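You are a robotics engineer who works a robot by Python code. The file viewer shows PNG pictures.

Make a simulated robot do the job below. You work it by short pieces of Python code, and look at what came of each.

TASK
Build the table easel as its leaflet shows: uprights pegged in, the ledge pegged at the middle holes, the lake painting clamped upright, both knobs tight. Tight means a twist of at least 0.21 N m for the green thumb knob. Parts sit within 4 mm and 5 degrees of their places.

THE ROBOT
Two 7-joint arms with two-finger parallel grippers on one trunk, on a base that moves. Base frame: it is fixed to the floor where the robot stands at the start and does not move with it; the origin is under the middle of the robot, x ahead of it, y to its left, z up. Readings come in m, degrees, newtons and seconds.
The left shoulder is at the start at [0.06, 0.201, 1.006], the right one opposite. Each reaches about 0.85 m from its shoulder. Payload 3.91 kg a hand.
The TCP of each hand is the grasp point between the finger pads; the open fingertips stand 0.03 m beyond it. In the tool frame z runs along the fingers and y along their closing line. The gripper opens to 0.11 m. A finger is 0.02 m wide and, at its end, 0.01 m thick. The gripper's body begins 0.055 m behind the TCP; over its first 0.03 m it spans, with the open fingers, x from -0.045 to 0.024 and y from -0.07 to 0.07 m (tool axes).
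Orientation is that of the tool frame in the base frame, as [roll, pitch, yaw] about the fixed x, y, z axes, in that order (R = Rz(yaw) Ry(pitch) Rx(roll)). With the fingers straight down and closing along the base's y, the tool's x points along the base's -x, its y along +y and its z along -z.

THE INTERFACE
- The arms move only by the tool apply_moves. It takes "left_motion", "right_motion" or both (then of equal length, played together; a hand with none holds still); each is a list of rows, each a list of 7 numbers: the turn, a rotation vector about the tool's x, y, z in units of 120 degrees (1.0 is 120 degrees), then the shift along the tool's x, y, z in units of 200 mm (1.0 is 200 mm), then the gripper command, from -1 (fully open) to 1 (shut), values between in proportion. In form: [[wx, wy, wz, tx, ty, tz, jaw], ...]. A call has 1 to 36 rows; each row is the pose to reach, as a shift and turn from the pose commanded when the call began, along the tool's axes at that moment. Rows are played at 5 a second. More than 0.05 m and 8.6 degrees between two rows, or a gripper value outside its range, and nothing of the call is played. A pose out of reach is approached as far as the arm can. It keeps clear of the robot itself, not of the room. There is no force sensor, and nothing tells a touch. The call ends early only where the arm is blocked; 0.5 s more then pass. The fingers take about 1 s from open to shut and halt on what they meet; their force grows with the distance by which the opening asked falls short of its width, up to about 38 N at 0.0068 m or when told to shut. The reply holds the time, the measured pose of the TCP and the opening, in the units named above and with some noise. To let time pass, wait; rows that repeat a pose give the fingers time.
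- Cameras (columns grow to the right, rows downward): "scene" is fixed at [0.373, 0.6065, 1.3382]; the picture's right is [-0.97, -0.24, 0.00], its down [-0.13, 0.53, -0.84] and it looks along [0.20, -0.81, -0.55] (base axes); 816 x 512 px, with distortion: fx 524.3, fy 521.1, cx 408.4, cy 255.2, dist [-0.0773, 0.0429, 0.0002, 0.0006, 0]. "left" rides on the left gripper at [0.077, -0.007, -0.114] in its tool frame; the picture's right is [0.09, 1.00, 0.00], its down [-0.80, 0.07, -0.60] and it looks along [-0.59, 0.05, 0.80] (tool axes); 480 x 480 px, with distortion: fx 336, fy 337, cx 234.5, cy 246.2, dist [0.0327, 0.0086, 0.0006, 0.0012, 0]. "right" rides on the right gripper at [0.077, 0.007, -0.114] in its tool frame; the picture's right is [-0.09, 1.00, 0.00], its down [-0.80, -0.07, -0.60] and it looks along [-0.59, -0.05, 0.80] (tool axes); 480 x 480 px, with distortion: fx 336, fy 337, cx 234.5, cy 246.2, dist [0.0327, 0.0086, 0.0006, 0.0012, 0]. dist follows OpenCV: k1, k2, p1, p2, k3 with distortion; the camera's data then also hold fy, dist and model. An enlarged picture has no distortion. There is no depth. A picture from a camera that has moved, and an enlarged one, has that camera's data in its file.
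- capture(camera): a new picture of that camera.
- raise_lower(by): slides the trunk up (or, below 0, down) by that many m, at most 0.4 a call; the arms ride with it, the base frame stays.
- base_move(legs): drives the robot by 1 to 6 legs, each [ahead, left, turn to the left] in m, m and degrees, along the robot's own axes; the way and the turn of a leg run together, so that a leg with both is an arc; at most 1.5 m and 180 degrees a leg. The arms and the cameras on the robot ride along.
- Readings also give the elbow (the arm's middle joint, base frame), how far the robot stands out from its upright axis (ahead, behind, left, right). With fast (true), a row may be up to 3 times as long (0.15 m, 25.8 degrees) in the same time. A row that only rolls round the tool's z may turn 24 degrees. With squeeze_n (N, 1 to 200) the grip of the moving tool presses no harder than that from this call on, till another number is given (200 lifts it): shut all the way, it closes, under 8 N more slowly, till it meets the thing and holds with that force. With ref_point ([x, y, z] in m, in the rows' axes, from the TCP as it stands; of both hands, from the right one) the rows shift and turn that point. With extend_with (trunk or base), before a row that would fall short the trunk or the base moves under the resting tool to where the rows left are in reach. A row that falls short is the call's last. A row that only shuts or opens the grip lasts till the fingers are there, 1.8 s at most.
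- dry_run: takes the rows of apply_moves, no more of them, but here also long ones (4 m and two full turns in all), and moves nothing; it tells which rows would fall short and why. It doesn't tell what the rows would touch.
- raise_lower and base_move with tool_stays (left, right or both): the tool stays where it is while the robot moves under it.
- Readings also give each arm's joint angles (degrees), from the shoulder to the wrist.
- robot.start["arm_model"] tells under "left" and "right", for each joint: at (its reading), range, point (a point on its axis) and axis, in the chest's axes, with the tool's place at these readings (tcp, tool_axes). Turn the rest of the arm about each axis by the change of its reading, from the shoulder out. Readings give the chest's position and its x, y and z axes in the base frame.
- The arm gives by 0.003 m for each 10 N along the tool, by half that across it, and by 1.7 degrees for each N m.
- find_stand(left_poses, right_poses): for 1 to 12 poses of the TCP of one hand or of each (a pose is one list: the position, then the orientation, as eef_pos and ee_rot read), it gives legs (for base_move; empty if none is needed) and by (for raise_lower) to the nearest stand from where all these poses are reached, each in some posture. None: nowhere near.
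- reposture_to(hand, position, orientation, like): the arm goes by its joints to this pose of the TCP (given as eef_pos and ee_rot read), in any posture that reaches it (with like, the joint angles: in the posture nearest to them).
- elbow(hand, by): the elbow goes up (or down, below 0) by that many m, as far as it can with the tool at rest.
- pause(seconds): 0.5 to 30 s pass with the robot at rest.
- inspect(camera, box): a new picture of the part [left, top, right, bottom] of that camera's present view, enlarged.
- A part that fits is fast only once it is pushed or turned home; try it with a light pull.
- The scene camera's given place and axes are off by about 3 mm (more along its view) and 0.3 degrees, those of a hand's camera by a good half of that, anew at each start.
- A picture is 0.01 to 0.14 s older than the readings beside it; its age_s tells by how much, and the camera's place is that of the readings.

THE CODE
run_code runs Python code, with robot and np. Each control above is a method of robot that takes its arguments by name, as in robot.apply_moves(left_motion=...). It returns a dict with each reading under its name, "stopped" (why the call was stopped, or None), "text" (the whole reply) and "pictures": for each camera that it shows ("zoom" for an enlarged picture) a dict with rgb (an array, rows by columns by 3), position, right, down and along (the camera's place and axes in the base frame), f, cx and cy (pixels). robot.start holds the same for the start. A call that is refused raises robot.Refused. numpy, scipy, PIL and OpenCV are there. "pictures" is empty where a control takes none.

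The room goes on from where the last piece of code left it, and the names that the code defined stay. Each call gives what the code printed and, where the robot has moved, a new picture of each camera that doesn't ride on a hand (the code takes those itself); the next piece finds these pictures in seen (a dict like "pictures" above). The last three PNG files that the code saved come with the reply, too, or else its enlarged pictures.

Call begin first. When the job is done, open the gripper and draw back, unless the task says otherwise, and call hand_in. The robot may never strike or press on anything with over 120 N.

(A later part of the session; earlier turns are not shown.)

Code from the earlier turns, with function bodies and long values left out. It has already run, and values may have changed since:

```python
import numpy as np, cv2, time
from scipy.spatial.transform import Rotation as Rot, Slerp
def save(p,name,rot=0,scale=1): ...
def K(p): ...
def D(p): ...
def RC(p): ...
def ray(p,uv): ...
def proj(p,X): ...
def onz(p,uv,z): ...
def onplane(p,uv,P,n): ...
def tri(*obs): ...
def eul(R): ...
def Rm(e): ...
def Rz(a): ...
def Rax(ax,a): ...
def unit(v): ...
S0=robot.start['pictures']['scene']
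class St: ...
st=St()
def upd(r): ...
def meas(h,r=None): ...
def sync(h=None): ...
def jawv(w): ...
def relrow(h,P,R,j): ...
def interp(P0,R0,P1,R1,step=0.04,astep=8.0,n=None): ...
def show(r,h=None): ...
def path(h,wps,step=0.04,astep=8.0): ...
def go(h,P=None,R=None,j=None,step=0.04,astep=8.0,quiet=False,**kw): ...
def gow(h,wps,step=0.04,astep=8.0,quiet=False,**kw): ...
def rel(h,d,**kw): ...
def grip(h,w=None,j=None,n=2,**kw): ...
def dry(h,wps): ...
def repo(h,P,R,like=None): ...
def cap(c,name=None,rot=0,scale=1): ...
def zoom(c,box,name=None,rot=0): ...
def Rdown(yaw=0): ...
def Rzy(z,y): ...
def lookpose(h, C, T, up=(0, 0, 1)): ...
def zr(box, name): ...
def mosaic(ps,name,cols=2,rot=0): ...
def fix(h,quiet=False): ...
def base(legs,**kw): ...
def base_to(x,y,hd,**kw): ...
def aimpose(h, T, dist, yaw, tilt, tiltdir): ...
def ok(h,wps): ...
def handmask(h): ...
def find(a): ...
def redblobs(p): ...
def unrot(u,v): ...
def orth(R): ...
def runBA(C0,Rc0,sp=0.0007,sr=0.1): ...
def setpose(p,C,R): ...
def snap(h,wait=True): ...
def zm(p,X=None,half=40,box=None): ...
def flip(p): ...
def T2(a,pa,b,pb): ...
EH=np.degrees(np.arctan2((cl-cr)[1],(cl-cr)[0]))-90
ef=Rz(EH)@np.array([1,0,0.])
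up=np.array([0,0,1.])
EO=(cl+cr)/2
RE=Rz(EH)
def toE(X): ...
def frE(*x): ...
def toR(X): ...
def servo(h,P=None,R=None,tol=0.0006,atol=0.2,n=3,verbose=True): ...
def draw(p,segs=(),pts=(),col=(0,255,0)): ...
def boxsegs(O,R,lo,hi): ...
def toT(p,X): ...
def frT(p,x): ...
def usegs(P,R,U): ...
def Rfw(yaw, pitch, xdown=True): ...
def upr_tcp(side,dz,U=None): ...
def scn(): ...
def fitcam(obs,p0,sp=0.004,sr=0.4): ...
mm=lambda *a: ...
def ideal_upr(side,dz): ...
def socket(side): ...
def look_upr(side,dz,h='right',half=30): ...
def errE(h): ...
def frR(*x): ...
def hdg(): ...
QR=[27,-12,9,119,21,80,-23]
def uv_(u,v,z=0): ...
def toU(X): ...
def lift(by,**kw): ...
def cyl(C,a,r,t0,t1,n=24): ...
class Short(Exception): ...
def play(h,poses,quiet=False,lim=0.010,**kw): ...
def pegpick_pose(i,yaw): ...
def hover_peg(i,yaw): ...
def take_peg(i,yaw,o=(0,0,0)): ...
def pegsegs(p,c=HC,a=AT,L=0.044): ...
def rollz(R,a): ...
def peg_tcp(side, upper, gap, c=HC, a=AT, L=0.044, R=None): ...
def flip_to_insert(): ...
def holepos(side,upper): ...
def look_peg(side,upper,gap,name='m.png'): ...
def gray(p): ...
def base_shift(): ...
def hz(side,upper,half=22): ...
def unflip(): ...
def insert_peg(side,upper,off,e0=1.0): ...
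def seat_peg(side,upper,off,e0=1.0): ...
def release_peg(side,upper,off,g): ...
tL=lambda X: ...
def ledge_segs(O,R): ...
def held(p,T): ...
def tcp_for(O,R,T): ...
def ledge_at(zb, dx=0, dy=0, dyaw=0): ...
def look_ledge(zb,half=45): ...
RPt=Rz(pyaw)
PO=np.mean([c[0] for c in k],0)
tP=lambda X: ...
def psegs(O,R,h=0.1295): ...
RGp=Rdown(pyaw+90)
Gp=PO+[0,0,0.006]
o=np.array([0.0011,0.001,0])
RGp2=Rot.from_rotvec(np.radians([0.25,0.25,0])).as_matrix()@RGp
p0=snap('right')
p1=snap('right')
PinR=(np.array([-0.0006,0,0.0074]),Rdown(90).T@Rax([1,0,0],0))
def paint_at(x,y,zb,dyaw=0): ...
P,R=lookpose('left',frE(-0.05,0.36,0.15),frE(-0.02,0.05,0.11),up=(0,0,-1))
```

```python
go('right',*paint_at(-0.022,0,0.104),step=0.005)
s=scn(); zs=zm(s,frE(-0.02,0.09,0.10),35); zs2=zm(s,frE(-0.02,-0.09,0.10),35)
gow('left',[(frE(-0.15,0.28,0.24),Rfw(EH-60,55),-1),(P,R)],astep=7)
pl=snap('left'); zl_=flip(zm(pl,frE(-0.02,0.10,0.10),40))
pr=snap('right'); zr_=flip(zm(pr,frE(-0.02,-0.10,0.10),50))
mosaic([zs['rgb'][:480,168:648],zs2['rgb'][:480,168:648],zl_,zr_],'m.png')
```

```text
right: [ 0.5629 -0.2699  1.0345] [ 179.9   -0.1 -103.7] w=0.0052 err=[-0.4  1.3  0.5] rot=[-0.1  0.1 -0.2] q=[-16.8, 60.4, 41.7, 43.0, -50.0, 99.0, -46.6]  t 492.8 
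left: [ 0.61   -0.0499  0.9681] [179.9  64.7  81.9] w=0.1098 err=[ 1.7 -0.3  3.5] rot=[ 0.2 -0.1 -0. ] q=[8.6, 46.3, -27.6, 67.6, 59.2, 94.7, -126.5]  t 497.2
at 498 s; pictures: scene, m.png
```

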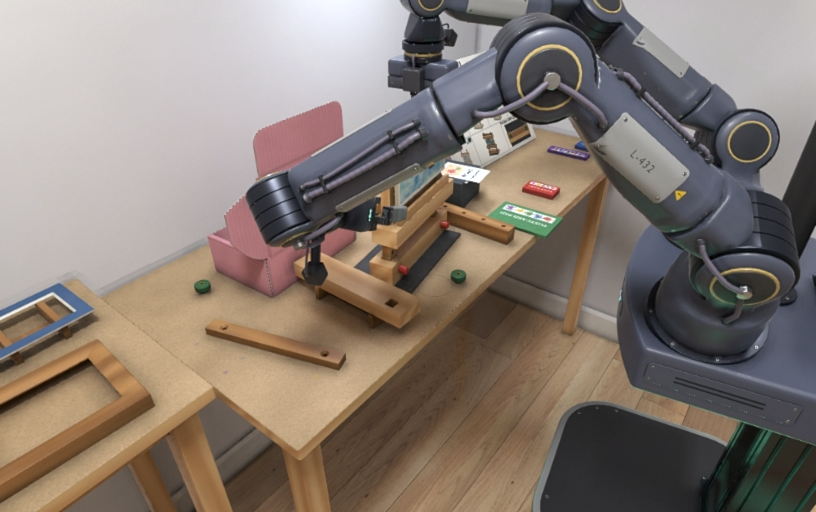

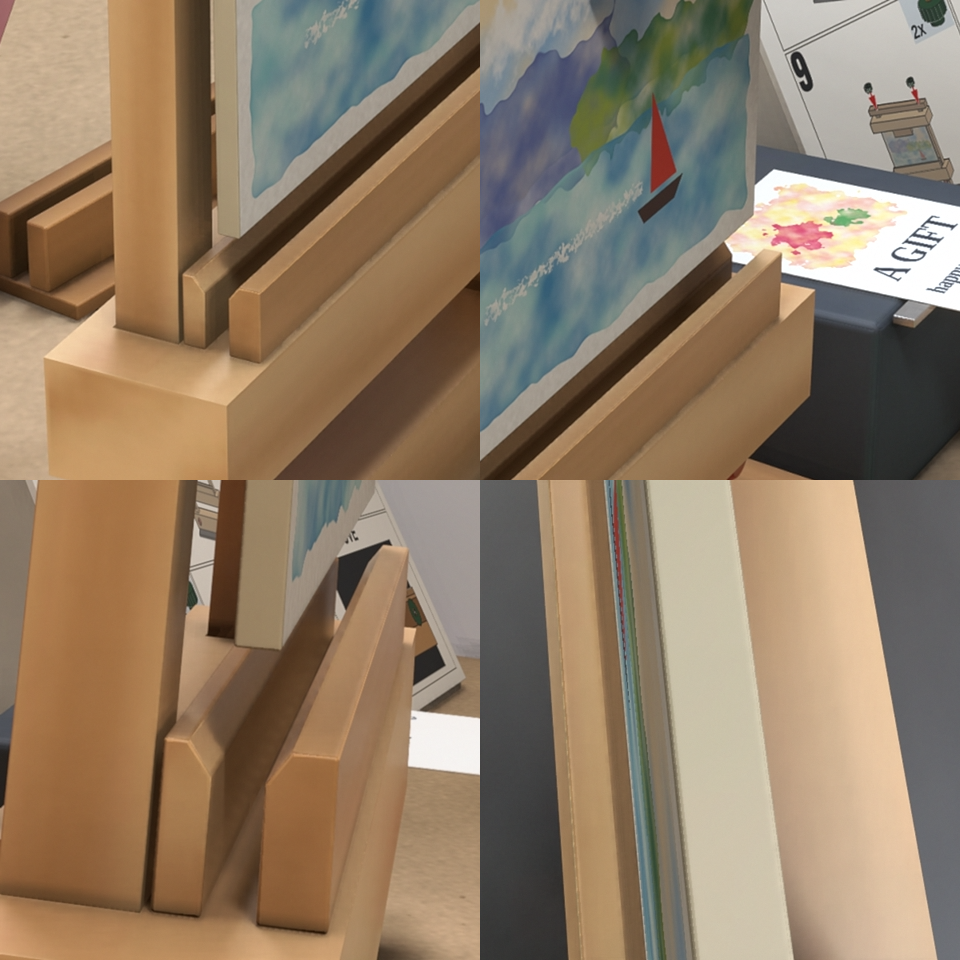

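```python
def TE(a,pa,b,pb): 
    X,e=T2(a,pa,b,pb); return np.round(toE(X)*1000,1),round(e*1000,2)
sc=lambda u,v:(u+168,v)
print('paint back',TE(zs,sc(218,234),zl_,(235,166)),'front',TE(zs,sc(240,237),zl_,(281,170)))
print('groove back',TE(zs,sc(205,289),zl_,(212,297)),'front',TE(zs,sc(230,296),zl_,(266,302)))
print('groove floor back',TE(zs,sc(206,346),zl_,(201,436)),'front',TE(zs,sc(231,354),zl_,(257,445)))
print('front rail top front L',TE(zs,sc(261,292),zl_,(337,278)),' R',TE(zs2,sc(301,252),zl_,(408,67)))
print('paint far front corner',TE(zs2,sc(274,218),zl_,(362,35)))
print('ledge top front L',toE(onz(zs,sc(227,405),EO[2]+0.079)),'R',TE(zs2,sc(335,289),zl_,(416,149)))
```

```text
paint back (array([-18.2,  96.8, 108.3]), np.float64(0.36)) front (array([-23.8,  95.8, 108.3]), np.float64(0.46))
groove back (array([-16.6, 100.5,  94. ]), np.float64(0.83)) front (array([-23.4, 100.4,  94. ]), np.float64(0.59))
groove floor back (array([-16.7, 101. ,  78.3]), np.float64(0.63)) front (array([-23.6, 100.9,  78. ]), np.float64(0.48))
front rail top front L (array([-31.9, 100.5,  97.5]), np.float64(0.41))  R (array([ -32.1, -105.7,   98. ]), np.float64(0.63))
paint far front corner (array([ -21. , -112. ,  103.4]), np.float64(1.03))
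ledge top front L [-0.0346  0.1238  0.079 ] R (array([ -34.2, -127.8,   77.7]), np.float64(0.7))
at 498 s; pictures: none, as the robot has not moved
```

```python
px,py_=-0.0212,0.0006
for zb in (0.096,0.088,0.081,0.078):
    go('right',*paint_at(px,py_,zb),step=0.003,quiet=True); e=errE('right'); print(zb,e)
    if e[0][2]>3: print('HALT'); break
pl=snap('left'); zl_=flip(zm(pl,frE(-0.02,0.10,0.10),40)); save(zl_,'z.png')
```

```text
0.096 (array([-0.4,  1.1,  1.1]), array([-0.1,  0.1, -0.2]))
0.088 (array([ 0.4, -0.9,  0.8]), array([-0.1,  0.1, -0.2]))
0.081 (array([-1.2,  1.7,  0.5]), array([-0.1,  0. , -0.1]))
0.078 (array([0.5, 0.1, 0.4]), array([-0.1,  0.1, -0.2]))
at 502 s; pictures: scene, z.png
```

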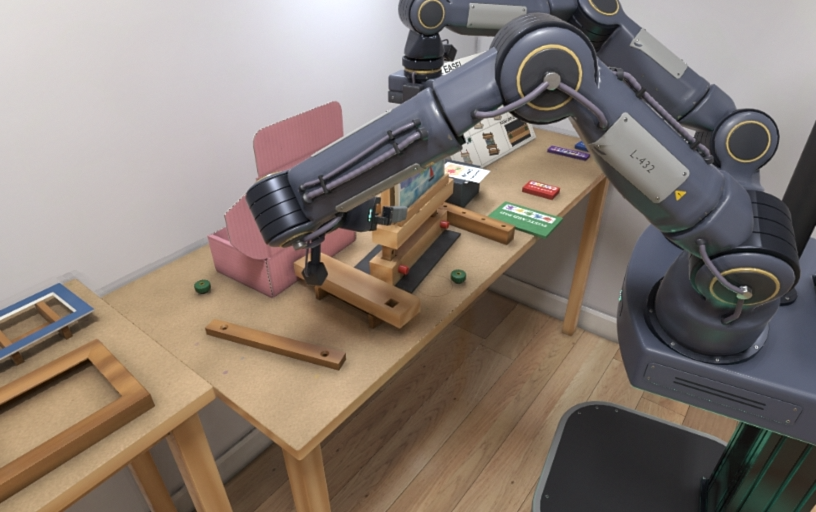

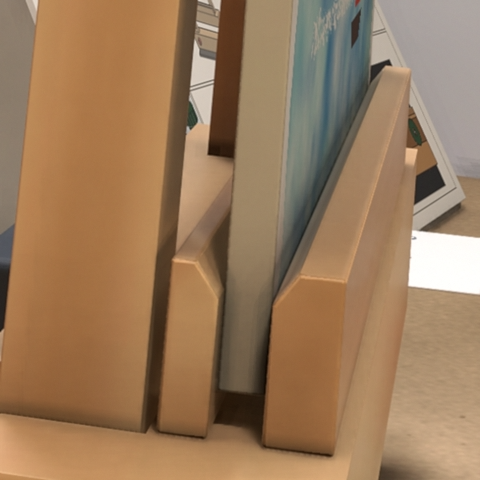

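```python
ims=[]
for zb in (0.0755,0.0735,0.072):
    go('right',*paint_at(px,py_,zb),step=0.002,quiet=True); e=errE('right'); print(zb,e)
    ims.append(flip(zm(pl,frE(-0.02,0.10,0.09),40)))
    if e[0][2]>2.5: print('HALT'); break
mosaic(ims,'z.png',cols=3)
```

```text
0.0755 (array([-1. ,  2.1,  0.9]), array([-0.1,  0. , -0.1]))
0.0735 (array([-0.8,  0.1,  0.2]), array([-0.1,  0. , -0.1]))
0.072 (array([0. , 3.7, 0.7]), array([ 0.1,  0.1, -0.2]))
at 504 s; pictures: scene, z.png
```

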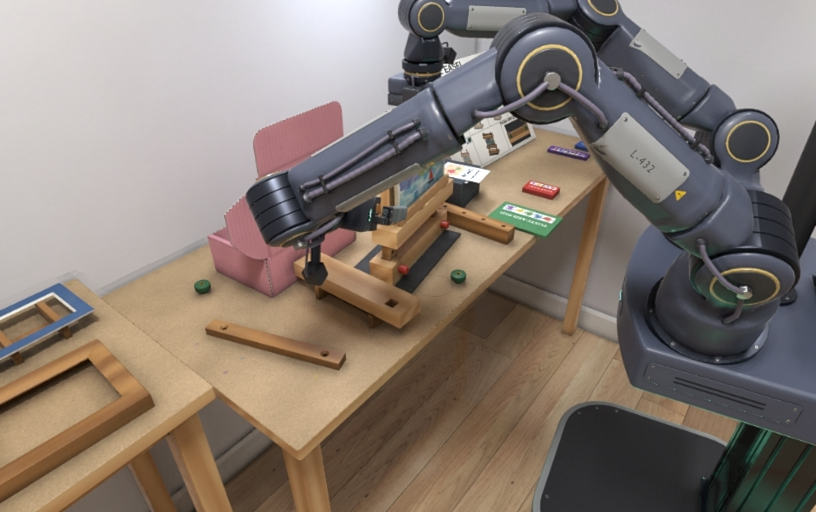

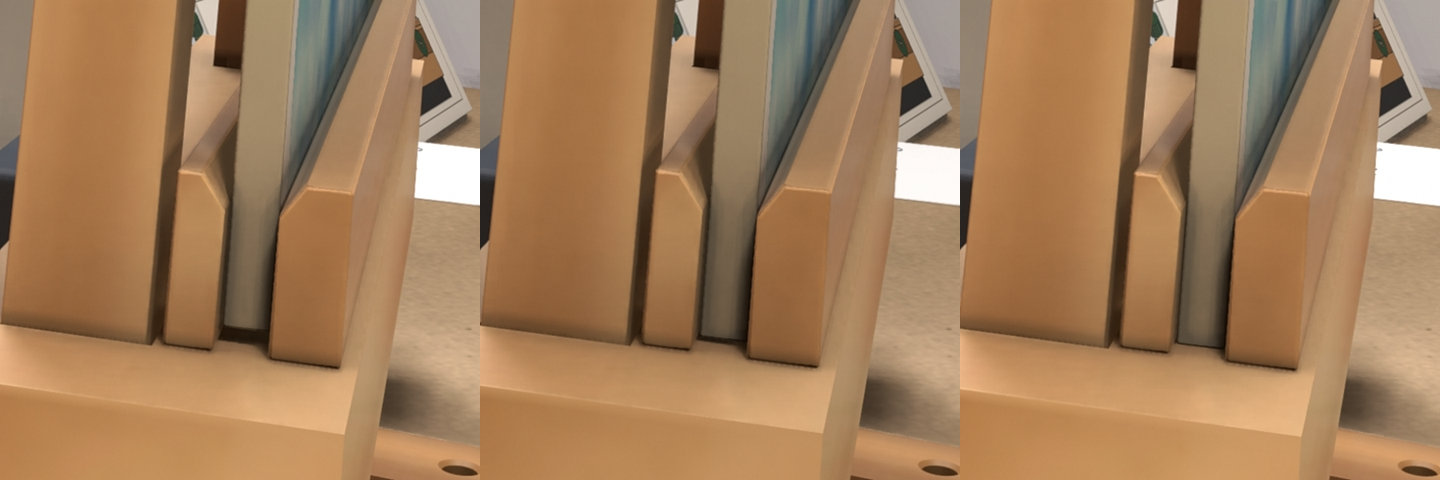

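```python
go('right',*paint_at(px,py_,0.073),step=0.002,quiet=True)
grip('right',w=0.028,n=3)
rel('right',up*0.06,step=0.015)
sync()
go('left',frE(-0.15,0.28,0.24),Rfw(EH-60,55),astep=7)
go('left',frR(0.28,0.26,1.04),Rdown(EH),astep=7)
go('right',frE(-0.2,-0.06,0.27),Rdown(EH+45))
P,R=lookpose('right',frE(-0.36,-0.0,0.20),frE(-0.02,0,0.12),up=(0,0,-1)); print(toE(P),eul(R),ok('right',[(P,R)]))
go('right',P,R,j=-1,astep=7)
pr=snap('right'); F0=flip(pr); Fa=flip(zm(pr,frE(-0.02,0.10,0.075),55)); Fb=flip(zm(pr,frE(-0.02,-0.10,0.075),55))
mosaic([Fa,Fb,F0],'m.png',cols=3)
```

```text
right: [ 0.5652 -0.2703  1.0037] [ 179.8    0.  -103.7] w=0.0284 err=[1.  0.5 0.7] rot=[ 0.   0.2 -0.2] q=[-14.6, 60.8, 41.1, 48.5, -49.7, 94.3, -44.7]  t 505.8 
right: [ 0.5644 -0.2694  1.0634] [ 179.8    0.  -103.7] w=0.0284 err=[0.2 1.4 0.4] rot=[ 0.   0.2 -0.2] q=[-19.6, 59.9, 40.3, 37.5, -49.0, 103.1, -48.9]  t 507.3 
left: [0.5049 0.0328 1.0312] [-180.    35.3  106.5] w=0.1098 err=[ 0.6  1.3 -1.9] rot=[-0.3 -0.1 -0. ] q=[-18.2, 10.5, -47.1, 97.3, 27.5, 67.5, -99.8]  t 508.9 
left: [0.3347 0.0151 1.0363] [179.8   0.2 166.5] w=0.1098 err=[ 0.6 -0.8 -3.7] rot=[ 0.1 -0.2 -0. ] q=[-29.2, -14.8, -17.1, 120.3, -24.5, 79.5, 18.5]  t 511.2 
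right: [ 0.3741 -0.2896  1.0638] [-179.7   -0.1 -148.5] w=0.0284 err=[-2.3 -2.1  0.7] rot=[-0.3 -0.1 -0. ] q=[-6.6, 27.0, 43.0, 91.6, -31.5, 85.6, 11.2]  t 512.9 
[-0.2226 -0.007   0.2073] [180.      59.0148 166.512 ] (True, 'every row is in reach')
right: [ 0.3648 -0.2335  1.0006] [-179.6   59.3  167. ] w=0.11 err=[-1.9 -2.9  0.1] rot=[-0.3 -0.2  0.1] q=[-36.9, 29.6, 29.5, 129.7, -96.5, 70.6, 128.2]  t 515.6
at 516 s; pictures: scene, m.png
```

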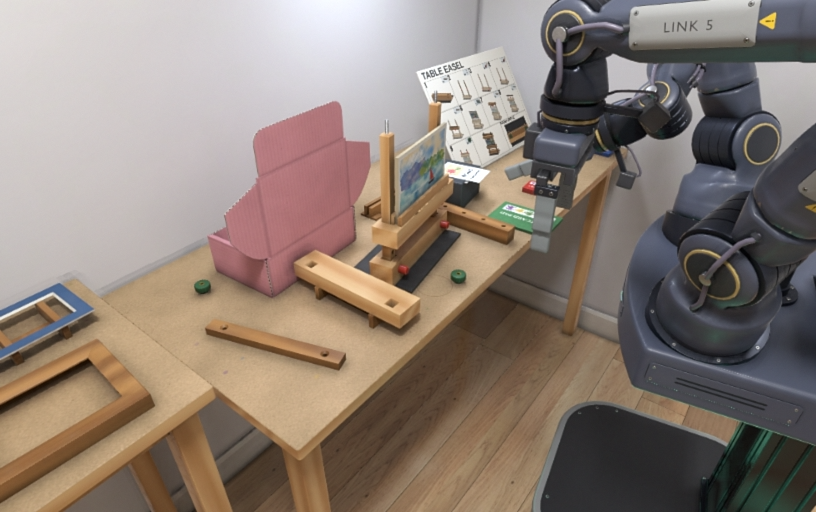

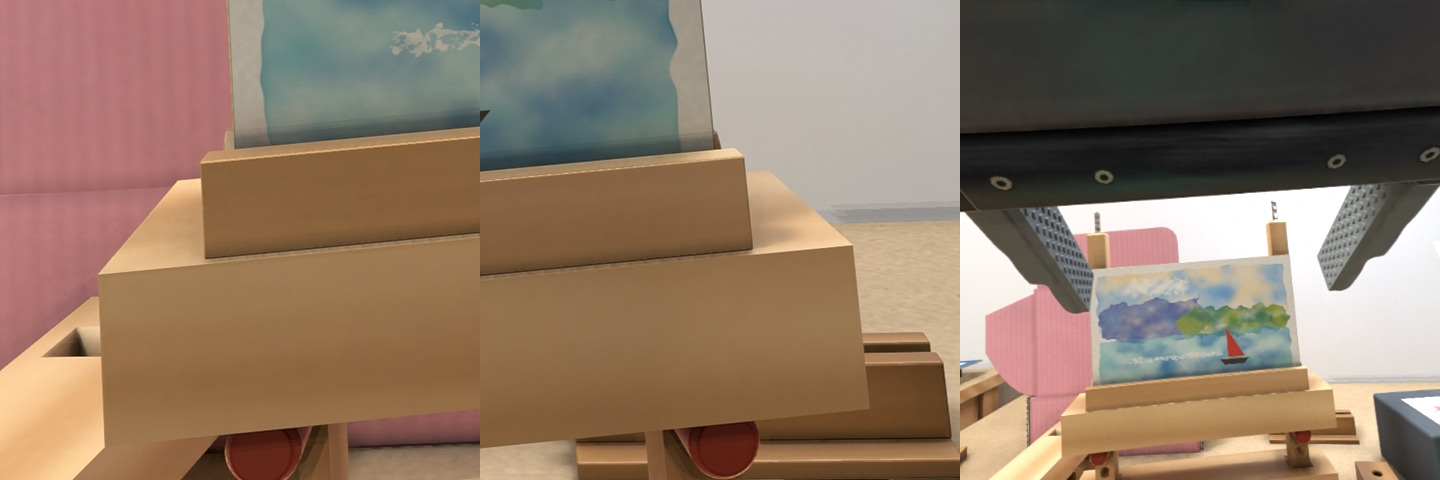

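```python
def PE(p,uv,x): return np.round(toE(onplane(p,uv,frE(x,0,0),ef))*1000,1)
print('paint L',PE(Fa,(236,147),-0.0235),'R',PE(Fb,(234,149),-0.0235),'rail L',PE(Fa,(201,163),-0.032),'R',PE(Fb,(265,157),-0.032))
print('ledge',PE(Fa,(99,274),-0.0345),PE(Fb,(371,245),-0.0345),PE(Fa,(105,447),-0.0345),PE(Fb,(390,409),-0.0345))
print('paint top',PE(F0,(131,269),-0.026),PE(F0,(328,256),-0.026),'studs',PE(F0,(137,212),-0.004),PE(F0,(314,202),-0.004))
sync('right'); go('right',frR(0.33,-0.28,1.04),Rdown(EH),astep=7)
repo('right',frR(0.30,-0.30,1.04),Rdown(EH),like=QR)
for n,uv in dict(a=(294,262),b=(314,250),c=(420,298),d=(401,315),h1=(311,263),h2=(391,303)).items(): print(n,onz(scn(),uv,0.79),np.round(toE(onz(S0,uv,0.79))*1000))
```

```text
paint L [-23.5  98.8  96.1] R [-23.5 -99.7  95.9] rail L [-32.  103.7  96.1] R [ -32.  -103.9   96.2]
ledge [-34.5 124.5  76.8] [ -34.5 -124.1   76.8] [-34.5 124.5  42.9] [ -34.5 -124.3   43.1]
paint top [-26.   95.7 204.4] [-26.  -98.8 202.2] studs [ -4.   93.3 263.9] [ -4.  -95.9 261.5]
right: [ 0.258  -0.5191  1.0334] [179.5   0.1 166.3] w=0.11 err=[ 1.4  1.8 -6.6] rot=[ 0.5 -0.2 -0.2] q=[0.3, -5.5, 1.3, 111.9, -20.3, 74.8, 6.9]  t 519.1 
right: [ 0.2225 -0.5335  1.0405] [-179.8    0.   166.5] w=0.11 err=[-0.3 -0.2  0.5] rot=[-0.2  0.  -0. ] q=[47.2, -14.7, 35.8, 114.6, -11.6, 73.5, -9.1]  t 521.2 
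a [ 0.7763 -0.1294  0.79  ] [153. 179.  -3.]
b [ 0.7557 -0.1776  0.79  ] [144. 127.  -3.]
c [ 0.522  -0.0789  0.79  ] [-107.  170.   -3.]
d [ 0.542  -0.0276  0.79  ] [-100.  225.   -3.]
h1 [ 0.7437 -0.1339  0.79  ] [122. 167.  -3.]
h2 [ 0.5662 -0.054   0.79  ] [-70. 205.  -3.]
at 521 s; pictures: scene
```

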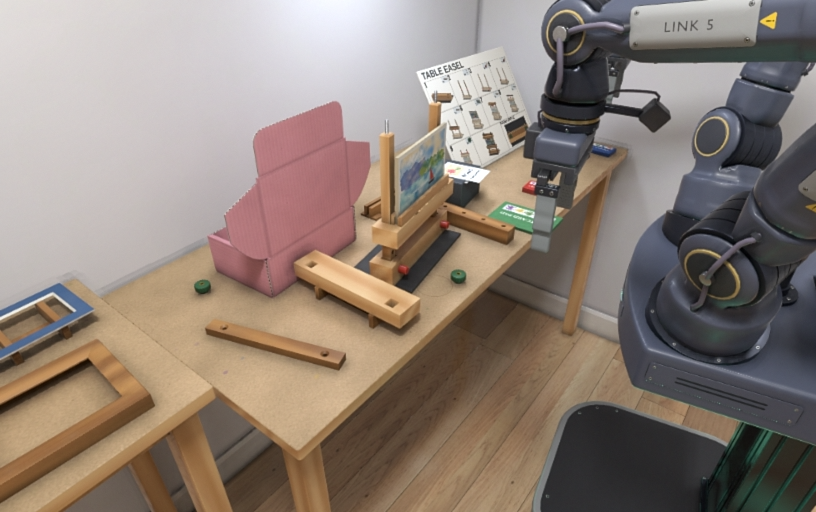

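```python
base_to(0.04,-0.06,EH)
CC=frE(0.025,0.18,-0.003); cd=Rz(-23.5)@np.array([1.,0,0])
P,R=lookpose('left',frE(-0.05,0.27,0.31),CC,up=-Rz(-40)@np.array([1.,0,0])); print(toE(P),eul(R),ok('left',[(P,R)]))
go('left',P,R,j=-1)
p=snap('left'); Cf=flip(p); Ca=flip(zm(p,CC+cd*0.095,50)); Cb=flip(zm(p,CC-cd*0.09,60))
P,R=lookpose('left',frE(0.02,0.46,0.10),CC-up*0.02,up=(0,0,-1)); print(toE(P),eul(R),ok('left',[(P,R)]))
mosaic([Ca,Cb,Cf],'m.png',cols=3)
```

```text
[0.0401, -0.0573, -13.5] [0.343, 0.287, 0.425, 0.371] None
left: [0.3731 0.1272 1.0361] [-179.9    0.   166.3] w=0.1098 err=[0. 0. 0.] rot=[0. 0. 0.] q=[-29.2, -14.7, -17.3, 120.1, -24.4, 79.5, 18.2] right: [ 0.2611 -0.4192  1.0392] [-179.9    0.   166.4] w=0.11 err=[0. 0. 0.] rot=[0. 0. 0.] q=[47.1, -14.6, 35.8, 114.5, -11.5, 73.5, -9.1]  t 522.8 
[0.0163 0.226  0.1975] [-171.4489    0.9692  140.1457] (True, 'every row is in reach')
left: [ 0.6535 -0.0611  0.991 ] [-171.2    0.8  140.1] w=0.1098 err=[ 0.2 -1.3  0.3] rot=[-0.1  0.3 -0. ] q=[-15.6, 47.2, -12.4, 55.2, -2.3, 82.7, -18.8]  t 525.1 
[0.0294 0.3237 0.0822] [180.      48.5435  77.535 ] (True, 'every row is in reach')
at 526 s; pictures: scene, m.png
```

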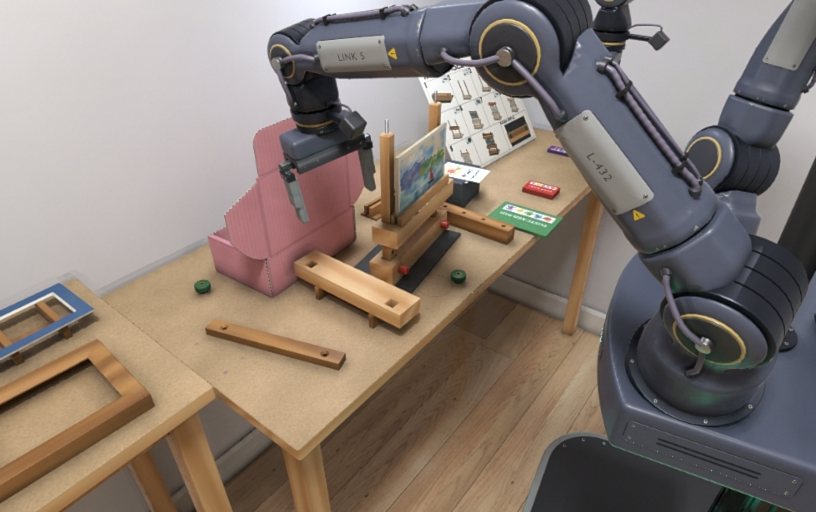

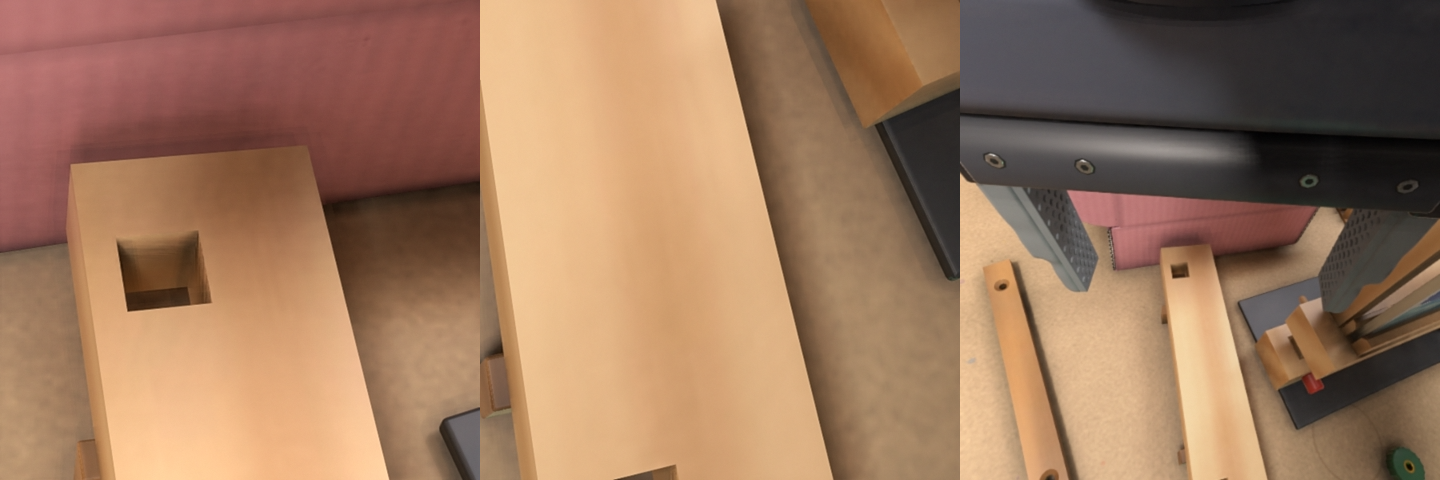

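```python
P,R=lookpose('left',frE(-0.22,0.17,0.27),CC-cd*0.02,up=-Rz(-15)@np.array([1.,0,0])); print(toE(P),eul(R))
go('left',P,R)
p=snap('left'); Df=flip(p); Da=flip(zm(p,CC+cd*0.095,45)); Db=flip(zm(p,CC-cd*0.10,70))
mosaic([Da,Db,Df],'m.png',cols=3)
```

```text
[-0.1061  0.1795  0.1932] [175.6237  21.6054 163.3859]
left: [ 0.5235 -0.0753  0.9867] [175.6  22.  163.5] w=0.1098 err=[-0.1  1.2  0.4] rot=[-0.1 -0.4  0.1] q=[-52.4, 25.3, -32.2, 105.6, -24.4, 42.8, 34.7]  t 527.1
at 528 s; pictures: scene, m.png
```

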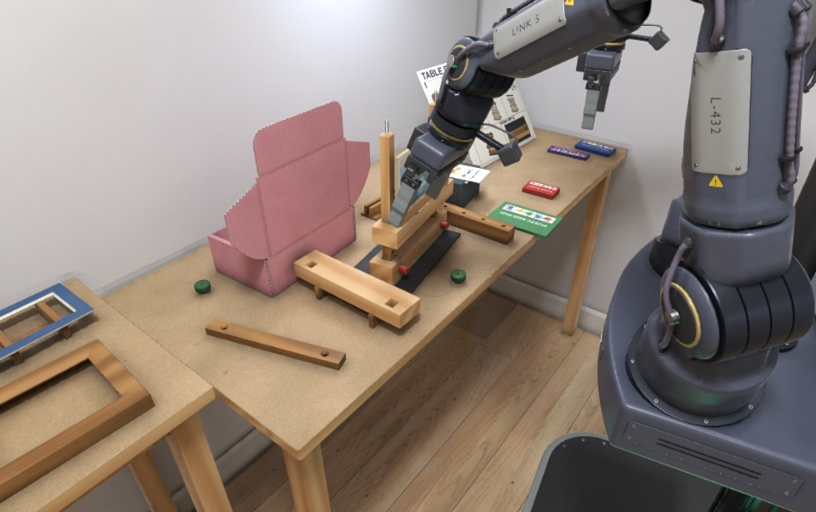

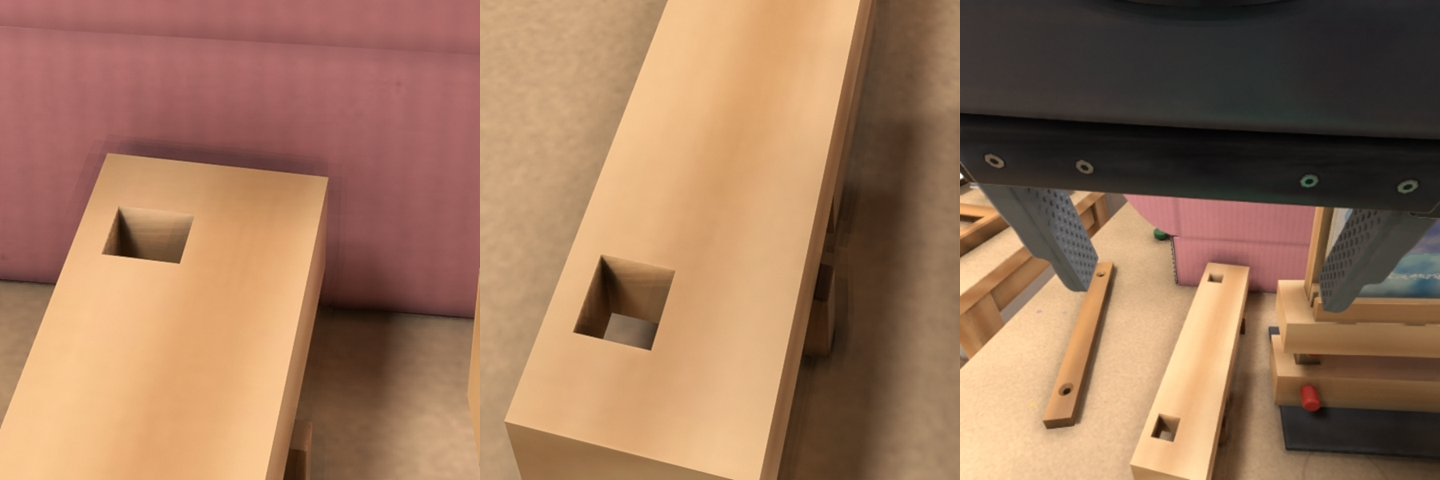

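```python
kk=[T2(Ca,a,Da,b) for a,b in [((71,164),(107,154)),((305,146),(328,178)),((117,241),(119,207)),((198,231),(194,215)),((212,302),(180,264)),((128,311),(101,255))]]
for c in kk: print(c)
zc=np.mean([c[0][2] for c in kk])
hf=np.mean([c[0] for c in kk[2:]],0); hn=np.mean([onz(Db,u,zc) for u in [(123,256),(195,270),(171,350),(93,332)]],0)
print(zc,hf,hn,np.linalg.norm(hf-hn),T2(Cb,(196,465),Db,(195,270)))
cy=unit((hn-hf)*[1,1,0]); cyaw=np.degrees(np.arctan2(cy[1],cy[0]))-90; RC_=Rz(cyaw); CO=(hf+hn)/2; CO[2]=zc; print(cyaw,CO,toE(CO))
tC=lambda X: np.round((X-CO)@RC_*1000,1)
print([tC(c[0]) for c in kk],tC(onz(Db,(25,421),zc)))
z1=dict(zoom('scene',[150,250,430,440])); z1=dict(z1); 
print('ledge end',[tC(frE(x,0.1245,0.077)) for x in (-0.0345,0.016)],'upright',tC(frE(0.009,0.103,0.1)),'pink',tC(onz(Cf,(153,269),0.74)),tC(onz(Cf,(338,243),0.74)))
```

```text
(array([ 0.7703, -0.1182,  0.7975]), np.float64(0.0005536527754546314))
(array([ 0.7481, -0.1689,  0.7972]), np.float64(0.00021719269185249522))
(array([ 0.7475, -0.1167,  0.798 ]), np.float64(0.00028238987622700135))
(array([ 0.7408, -0.1337,  0.7977]), np.float64(0.00037349535447144216))
(array([ 0.7243, -0.1266,  0.7973]), np.float64(0.0003850879499670124))
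(array([ 0.7316, -0.1095,  0.7974]), np.float64(0.0005247960978099163))
0.7975120979052672 [ 0.7361 -0.1216  0.7976] [ 0.5634 -0.0457  0.7975] 0.18867168268170564 (array([ 0.5683, -0.058 ,  0.7977]), np.float64(0.0002525420002013852))
66.25498828794377 [ 0.6497 -0.0837  0.7975] [0.0183 0.2019 0.0044]
[array([  16.9, -124.3,   -0.1]), array([ -38.4, -124.4,   -0.3]), array([   9.1, -102.8,    0.4]), array([  -9.1, -103.6,    0.2]), array([ -9.3, -85.6,  -0.2]), array([  9.3, -85.4,  -0.1])] [ 16.8 124.1   0. ]
ledge end [array([-85.6,  38.2,  72.6]), array([-76.6, -11.5,  72.6])] upright [-99.   -8.5  95.6] pink [  69.4 -137.2  -57.5] [-183.4 -151.2  -57.5]
at 528 s; pictures: 928_zoom.png
```

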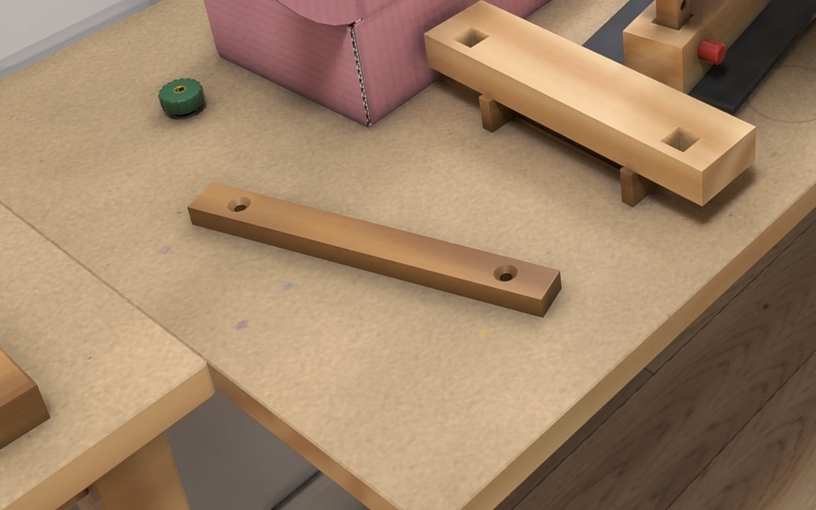

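```python
def csegs(O,R,t=0.026):
    s=boxsegs(O,R,(-0.0384,-0.1243,-t),(0.0169,0.1243,0))
    for sd in (1,-1): s+=boxsegs(O,R,(-0.0092,sd*0.0943-0.0092,0),(0.0092,sd*0.0943+0.0092,0))
    return s
RGc=Rdown(cyaw-90); Gc=CO+RC_@np.array([-0.01075,-0.043,0.009])
sync('left')
go('left',Gc+[0,0,0.17]+RC_@np.array([0.02,0.05,0]),RGc,j=jawv(0.074))
go('left',Gc+[0,0,0.08],RGc,step=0.025); go('left',Gc+[0,0,0.03],RGc,step=0.015)
p=snap('left'); print(p['tcp'][0]-st.cmd['left'][0])
s=scn(); zs=zm(s,frE(0.04,0.13,0.07),60)
mosaic([zs,draw(flip(p),csegs(CO,RC_))],'m.png')
```

```text
left: [ 0.6481 -0.0722  0.9776] [179.7  -0.5 156.1] w=0.0738 err=[1.1 0.2 1.1] rot=[ 0.5  0.3 -0.2] q=[-23.2, 48.5, -19.4, 58.9, -5.7, 78.2, 0.6]  t 529.5 
left: [ 0.6845 -0.1092  0.8867] [179.8  -0.5 156.1] w=0.0738 err=[-0.3  1.6  0.2] rot=[ 0.4  0.4 -0.2] q=[-19.4, 62.8, -17.8, 49.2, -4.3, 73.3, 1.7]  t 531.0 
left: [ 0.684  -0.1093  0.8377] [179.7  -0.5 156.1] w=0.0738 err=[-0.8  1.5  1.2] rot=[ 0.5  0.3 -0.2] q=[-17.9, 66.5, -17.5, 51.0, -4.3, 67.5, 1.7]  t 532.3 
[-0.0005  0.0011  0.0007]
at 533 s; pictures: scene, m.png
```

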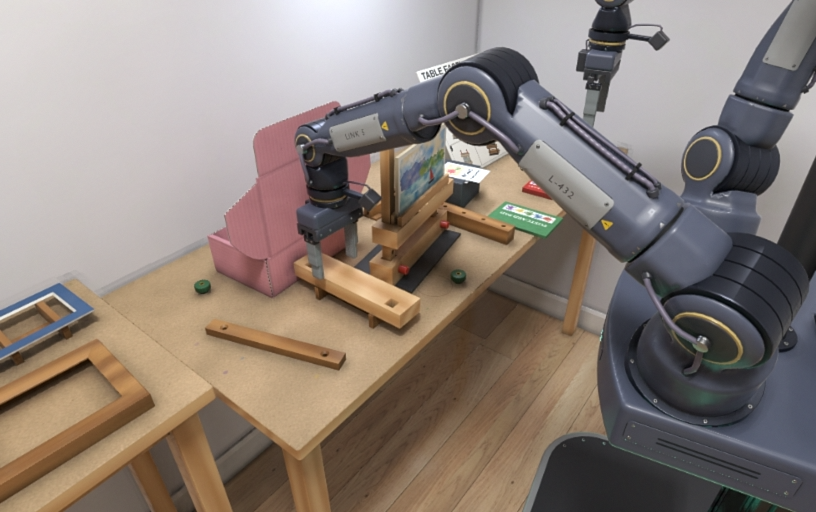

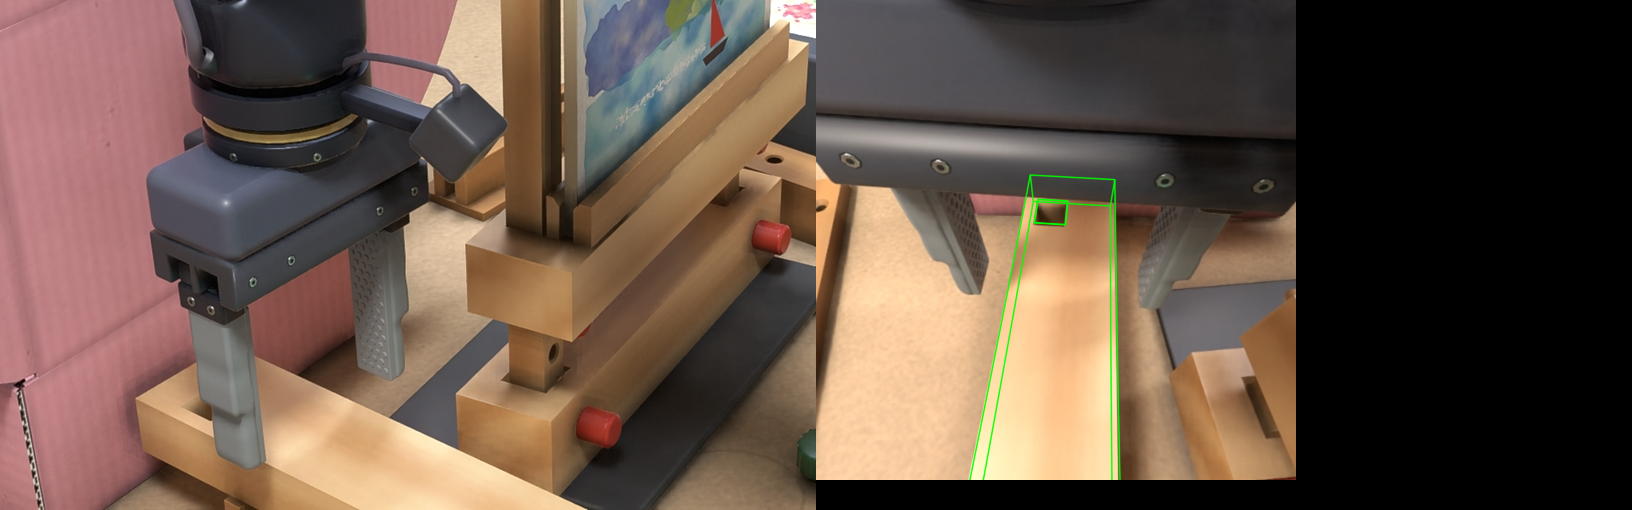

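```python
RGc2=Rot.from_rotvec(np.radians([-0.45,-0.3,0.2])).as_matrix()@RGc; o=np.array([0.0005,-0.0012,-0.0005])
go('left',Gc+o,RGc2,step=0.008)
grip('left',j=1,n=3,squeeze_n=200)
p0=snap('left'); CinL=(toT(p0,CO),p0['tcp'][1].T@RC_); print(CinL)
go('left',Gc+o+[0,0,0.02],RGc2,step=0.005); go('left',Gc+o+[0,0,0.06],RGc2,step=0.012)
p1=snap('left'); s=scn(); zs=zm(s,CO+[0,0,0.01],60)
mosaic([draw(zs,csegs(*held(p1,CinL))),draw(flip(p1),csegs(*held(p1,CinL)))],'m.png')
```

```text
left: [ 0.6835 -0.1113  0.8059] [-180.    -0.2  156.1] w=0.0738 err=[-1.8  0.7 -0.1] rot=[ 0.5  0.5 -0.4] q=[-16.8, 68.8, -17.1, 52.1, -4.1, 63.7, 1.6]  t 534.0 
left: [ 0.6834 -0.1112  0.8064] [-179.8    0.1  156.3] w=0.0556 err=[-1.9  0.8  0.4] rot=[ 0.2  0.3 -0.2] q=[-16.9, 68.5, -17.1, 52.7, -4.1, 63.0, 1.7]  t 535.2 
(array([0.0419, 0.0113, 0.0085]), array([[ 0.0018,  1.    , -0.0051],
       [ 1.    , -0.0018, -0.0039],
       [-0.004 , -0.0051, -1.    ]]))
left: [ 0.6842 -0.1102  0.8266] [-179.8    0.2  156.3] w=0.0556 err=[-1.1  1.8  0.6] rot=[ 0.2  0.2 -0.2] q=[-17.4, 66.8, -17.1, 52.3, -4.3, 65.1, 1.7]  t 537.0 
left: [ 0.6853 -0.1108  0.867 ] [-179.8    0.2  156.3] w=0.0556 err=[0.  1.2 1. ] rot=[ 0.2  0.2 -0.2] q=[-18.7, 63.8, -17.1, 50.7, -4.5, 69.9, 1.8]  t 538.3
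at 539 s; pictures: scene, m.png
```

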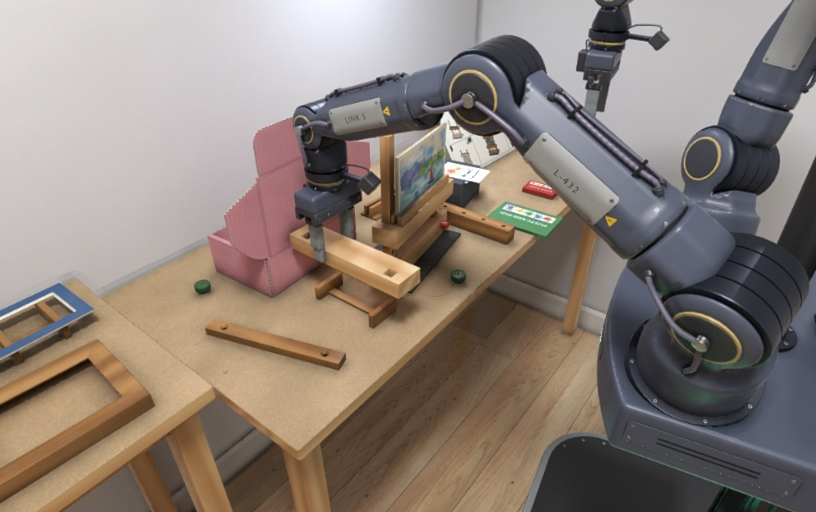

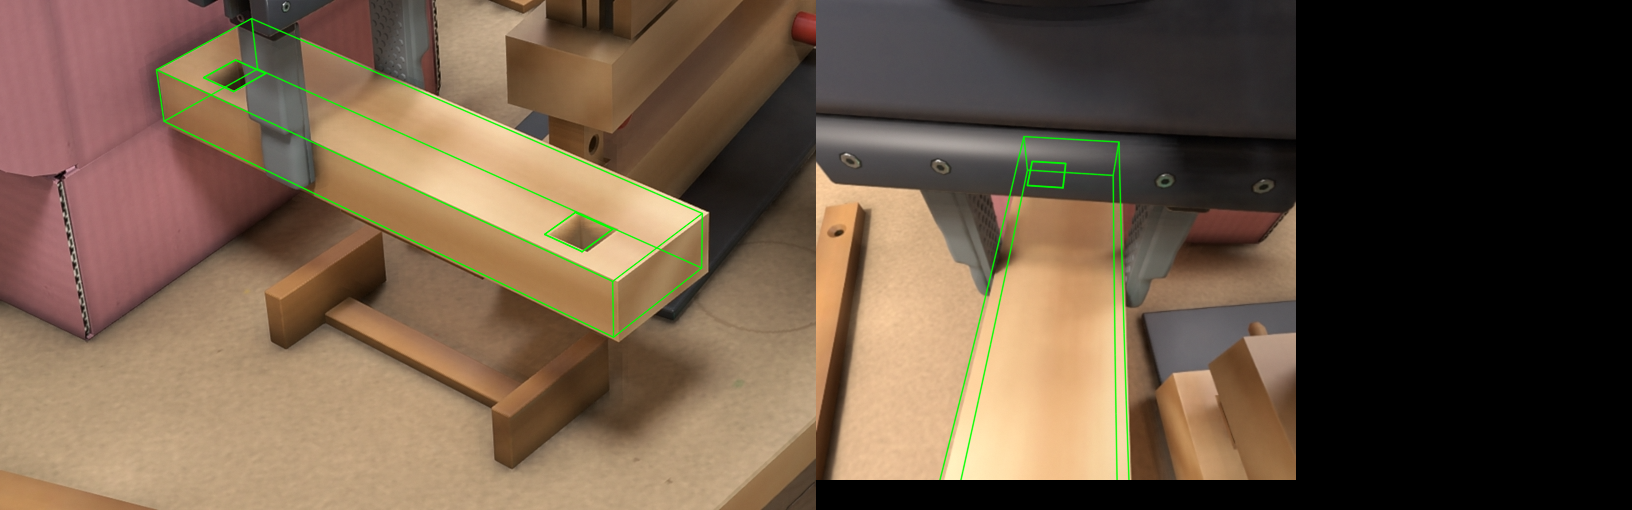

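```python
CinL=(np.array([0.0425,0.0108,0.0085]),Rax([0,1,0],0.3)@np.array([[0,1.,0],[1,0,0],[0,0,-1]]))
print(CinL[1])
go('left',Gc+[0,0,0.12]+RC_@np.array([0.04,0.06,0]),RGc2,step=0.02)
go('left',frE(-0.17,0.24,0.22),RGc2,step=0.03)
def clamp_at(zb,dx=0,dy=0,dyaw=0,dp=0,dr=0): # zb: underside height
    return tcp_for(frE(dx,dy,zb+0.0275),Rz(EH+dyaw)@Rax([0,1,0],dp)@Rax([1,0,0],dr),CinL)
go('left',*clamp_at(0.20,-0.20,0.22),step=0.03)
lift(0.10)
base_to(0.02,-0.23,EH)
go('left',*clamp_at(0.29,-0.10,0.0),step=0.03)
P2,R2_=lookpose('right',frE(-0.17,-0.34,0.19),frE(-0.04,-0.02,0.255),up=(0,0,-1)); print(toE(P2),eul(R2_),ok('right',[(P2,R2_)]))
```

```text
[[ 0.      1.     -0.0052]
 [ 1.      0.      0.    ]
 [ 0.     -0.0052 -1.    ]]
left: [ 0.6474 -0.0495  0.9271] [-179.8    0.2  156.3] w=0.0556 err=[1.5 0.5 0.6] rot=[ 0.2  0.2 -0.2] q=[-19.8, 47.9, -18.5, 67.6, -6.5, 68.2, -0.9]  t 540.2 
left: [ 0.476  -0.0032  1.0129] [-179.8    0.2  156.2] w=0.0556 err=[ 0.5 -0.5 -0.2] rot=[ 0.2  0.2 -0.3] q=[-36.9, 15.9, -22.2, 102.2, -14.3, 68.7, 10.7]  t 542.0 
left: [ 0.4217 -0.0544  1.03  ] [-179.7    0.3   76.5] w=0.0556 err=[ 0.4 -0.4  0.6] rot=[ 0.1  0.3 -0. ] q=[-35.4, 14.2, -5.9, 104.2, -16.2, 72.7, -53.8]  t 544.3 
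[-0.549, 0.041] None
left: [ 0.422  -0.0537  1.1295] [-179.9    0.2   76.3] w=0.0556 err=[0. 0. 0.] rot=[0. 0. 0.] q=[-36.6, 14.0, -7.3, 104.5, -16.2, 72.3, -54.3] right: [ 0.2629 -0.4208  1.1387] [179.9  -0.1 166.3] w=0.11 err=[0. 0. 0.] rot=[0. 0. 0.] q=[47.2, -14.6, 35.8, 114.6, -11.6, 73.4, -9.1]  t 546.1 
[0.0222, -0.2261, -13.7] [0.425, 0.287, 0.336, 0.373] None
left: [ 0.4018 -0.2242  1.1305] [-179.6    0.1   76.3] w=0.0556 err=[0. 0. 0.] rot=[0. 0. 0.] q=[-36.6, 14.2, -7.3, 104.2, -16.1, 72.6, -54.4] right: [ 0.2421 -0.5908  1.1395] [179.9  -0.1 166.3] w=0.11 err=[0. 0. 0.] rot=[0. 0. 0.] q=[47.2, -14.6, 35.8, 114.5, -11.5, 73.5, -9.1]  t 547.9 
left: [ 0.4649 -0.2904  1.1186] [179.7   0.5  76.3] w=0.0556 err=[-2.3  0.8 -0.8] rot=[-0.3 -0.2 -0.2] q=[-34.6, 29.6, -6.4, 87.5, -14.6, 73.1, -55.8]  t 549.3 
[-0.1174 -0.229   0.2523] [-180.       82.9131 -125.5975] (True, 'every row is in reach')
at 549 s; pictures: scene
```

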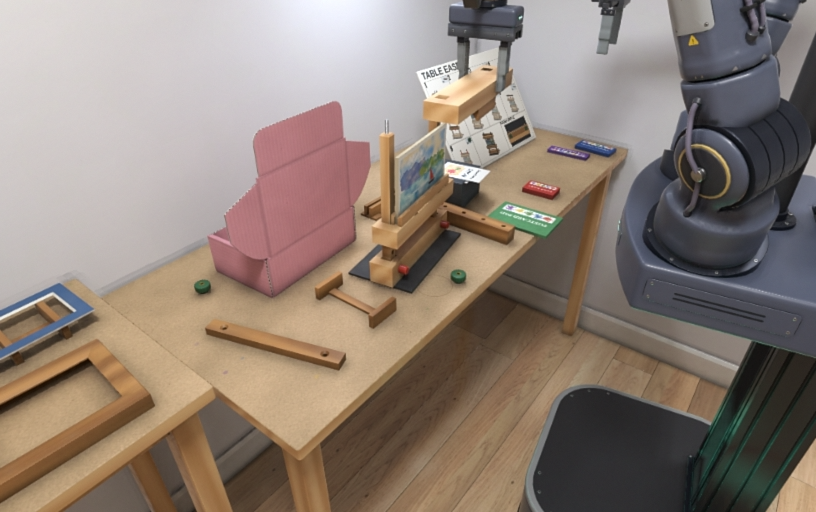

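```python
P2,R2_=lookpose('right',frE(-0.13,-0.36,0.19),frE(-0.02,-0.02,0.25),up=(0,0,-1)); print(toE(P2),eul(R2_),ok('right',[(P2,R2_)]))
go('right',P2,R2_,j=-1,astep=7)
go('left',*clamp_at(0.288,-0.003,0.0),step=0.02)
go('left',*clamp_at(0.274,-0.003,0.0),step=0.007)
def look_clamp(zb,dx=0):
    pr=snap('right'); s=scn(); O=frE(dx,0,zb+0.0275); sg=csegs(O,RE,0.0275)
    for sd in (1,-1): sg+=boxsegs(O,RE,(-0.0092,sd*0.0943-0.0092,-0.0275),(0.0092,sd*0.0943+0.0092,-0.0275))
    zs_=[flip(zm(pr,frE(0,0.0942,zb-0.012),32)),flip(zm(pr,frE(-0.02,-0.02,zb-0.025),45)),flip(zm(pr,frE(0,-0.0942,zb-0.012),45))]
    zz=[zm(s,frE(0,sd*0.0942,zb+0.0),43) for sd in (1,-1)]
    mosaic([draw(q,sg) for q in zs_]+[draw(q,sg)['rgb'][:480,168:648] for q in zz],'m.png',cols=3); return zs_,zz
zs_,zz=look_clamp(0.274,-0.003)
```

```text
[-0.0852 -0.2443  0.2499] [ 180.       81.7865 -121.416 ] (True, 'every row is in reach')
right: [ 0.4438 -0.4938  1.045 ] [-179.1   81.6 -120.6] w=0.11 err=[-1.2 -0.3  1.9] rot=[-0.2 -0.  -0.1] q=[39.5, 37.1, 20.6, 108.5, 61.9, 60.7, -143.7]  t 553.4 
left: [ 0.5609 -0.3136  1.1182] [179.8   0.5  76.3] w=0.0556 err=[-0.6  0.2  0.8] rot=[-0.2 -0.1 -0.2] q=[-28.0, 43.5, -6.1, 64.1, -14.0, 80.6, -63.6]  t 555.4 
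left: [ 0.5613 -0.3138  1.1034] [179.8   0.4  76.3] w=0.0556 err=[-0.2  0.   0. ] rot=[-0.1 -0.2 -0.2] q=[-27.7, 43.8, -6.1, 66.1, -14.1, 78.3, -63.3]  t 556.1
at 557 s; pictures: scene, m.png
```

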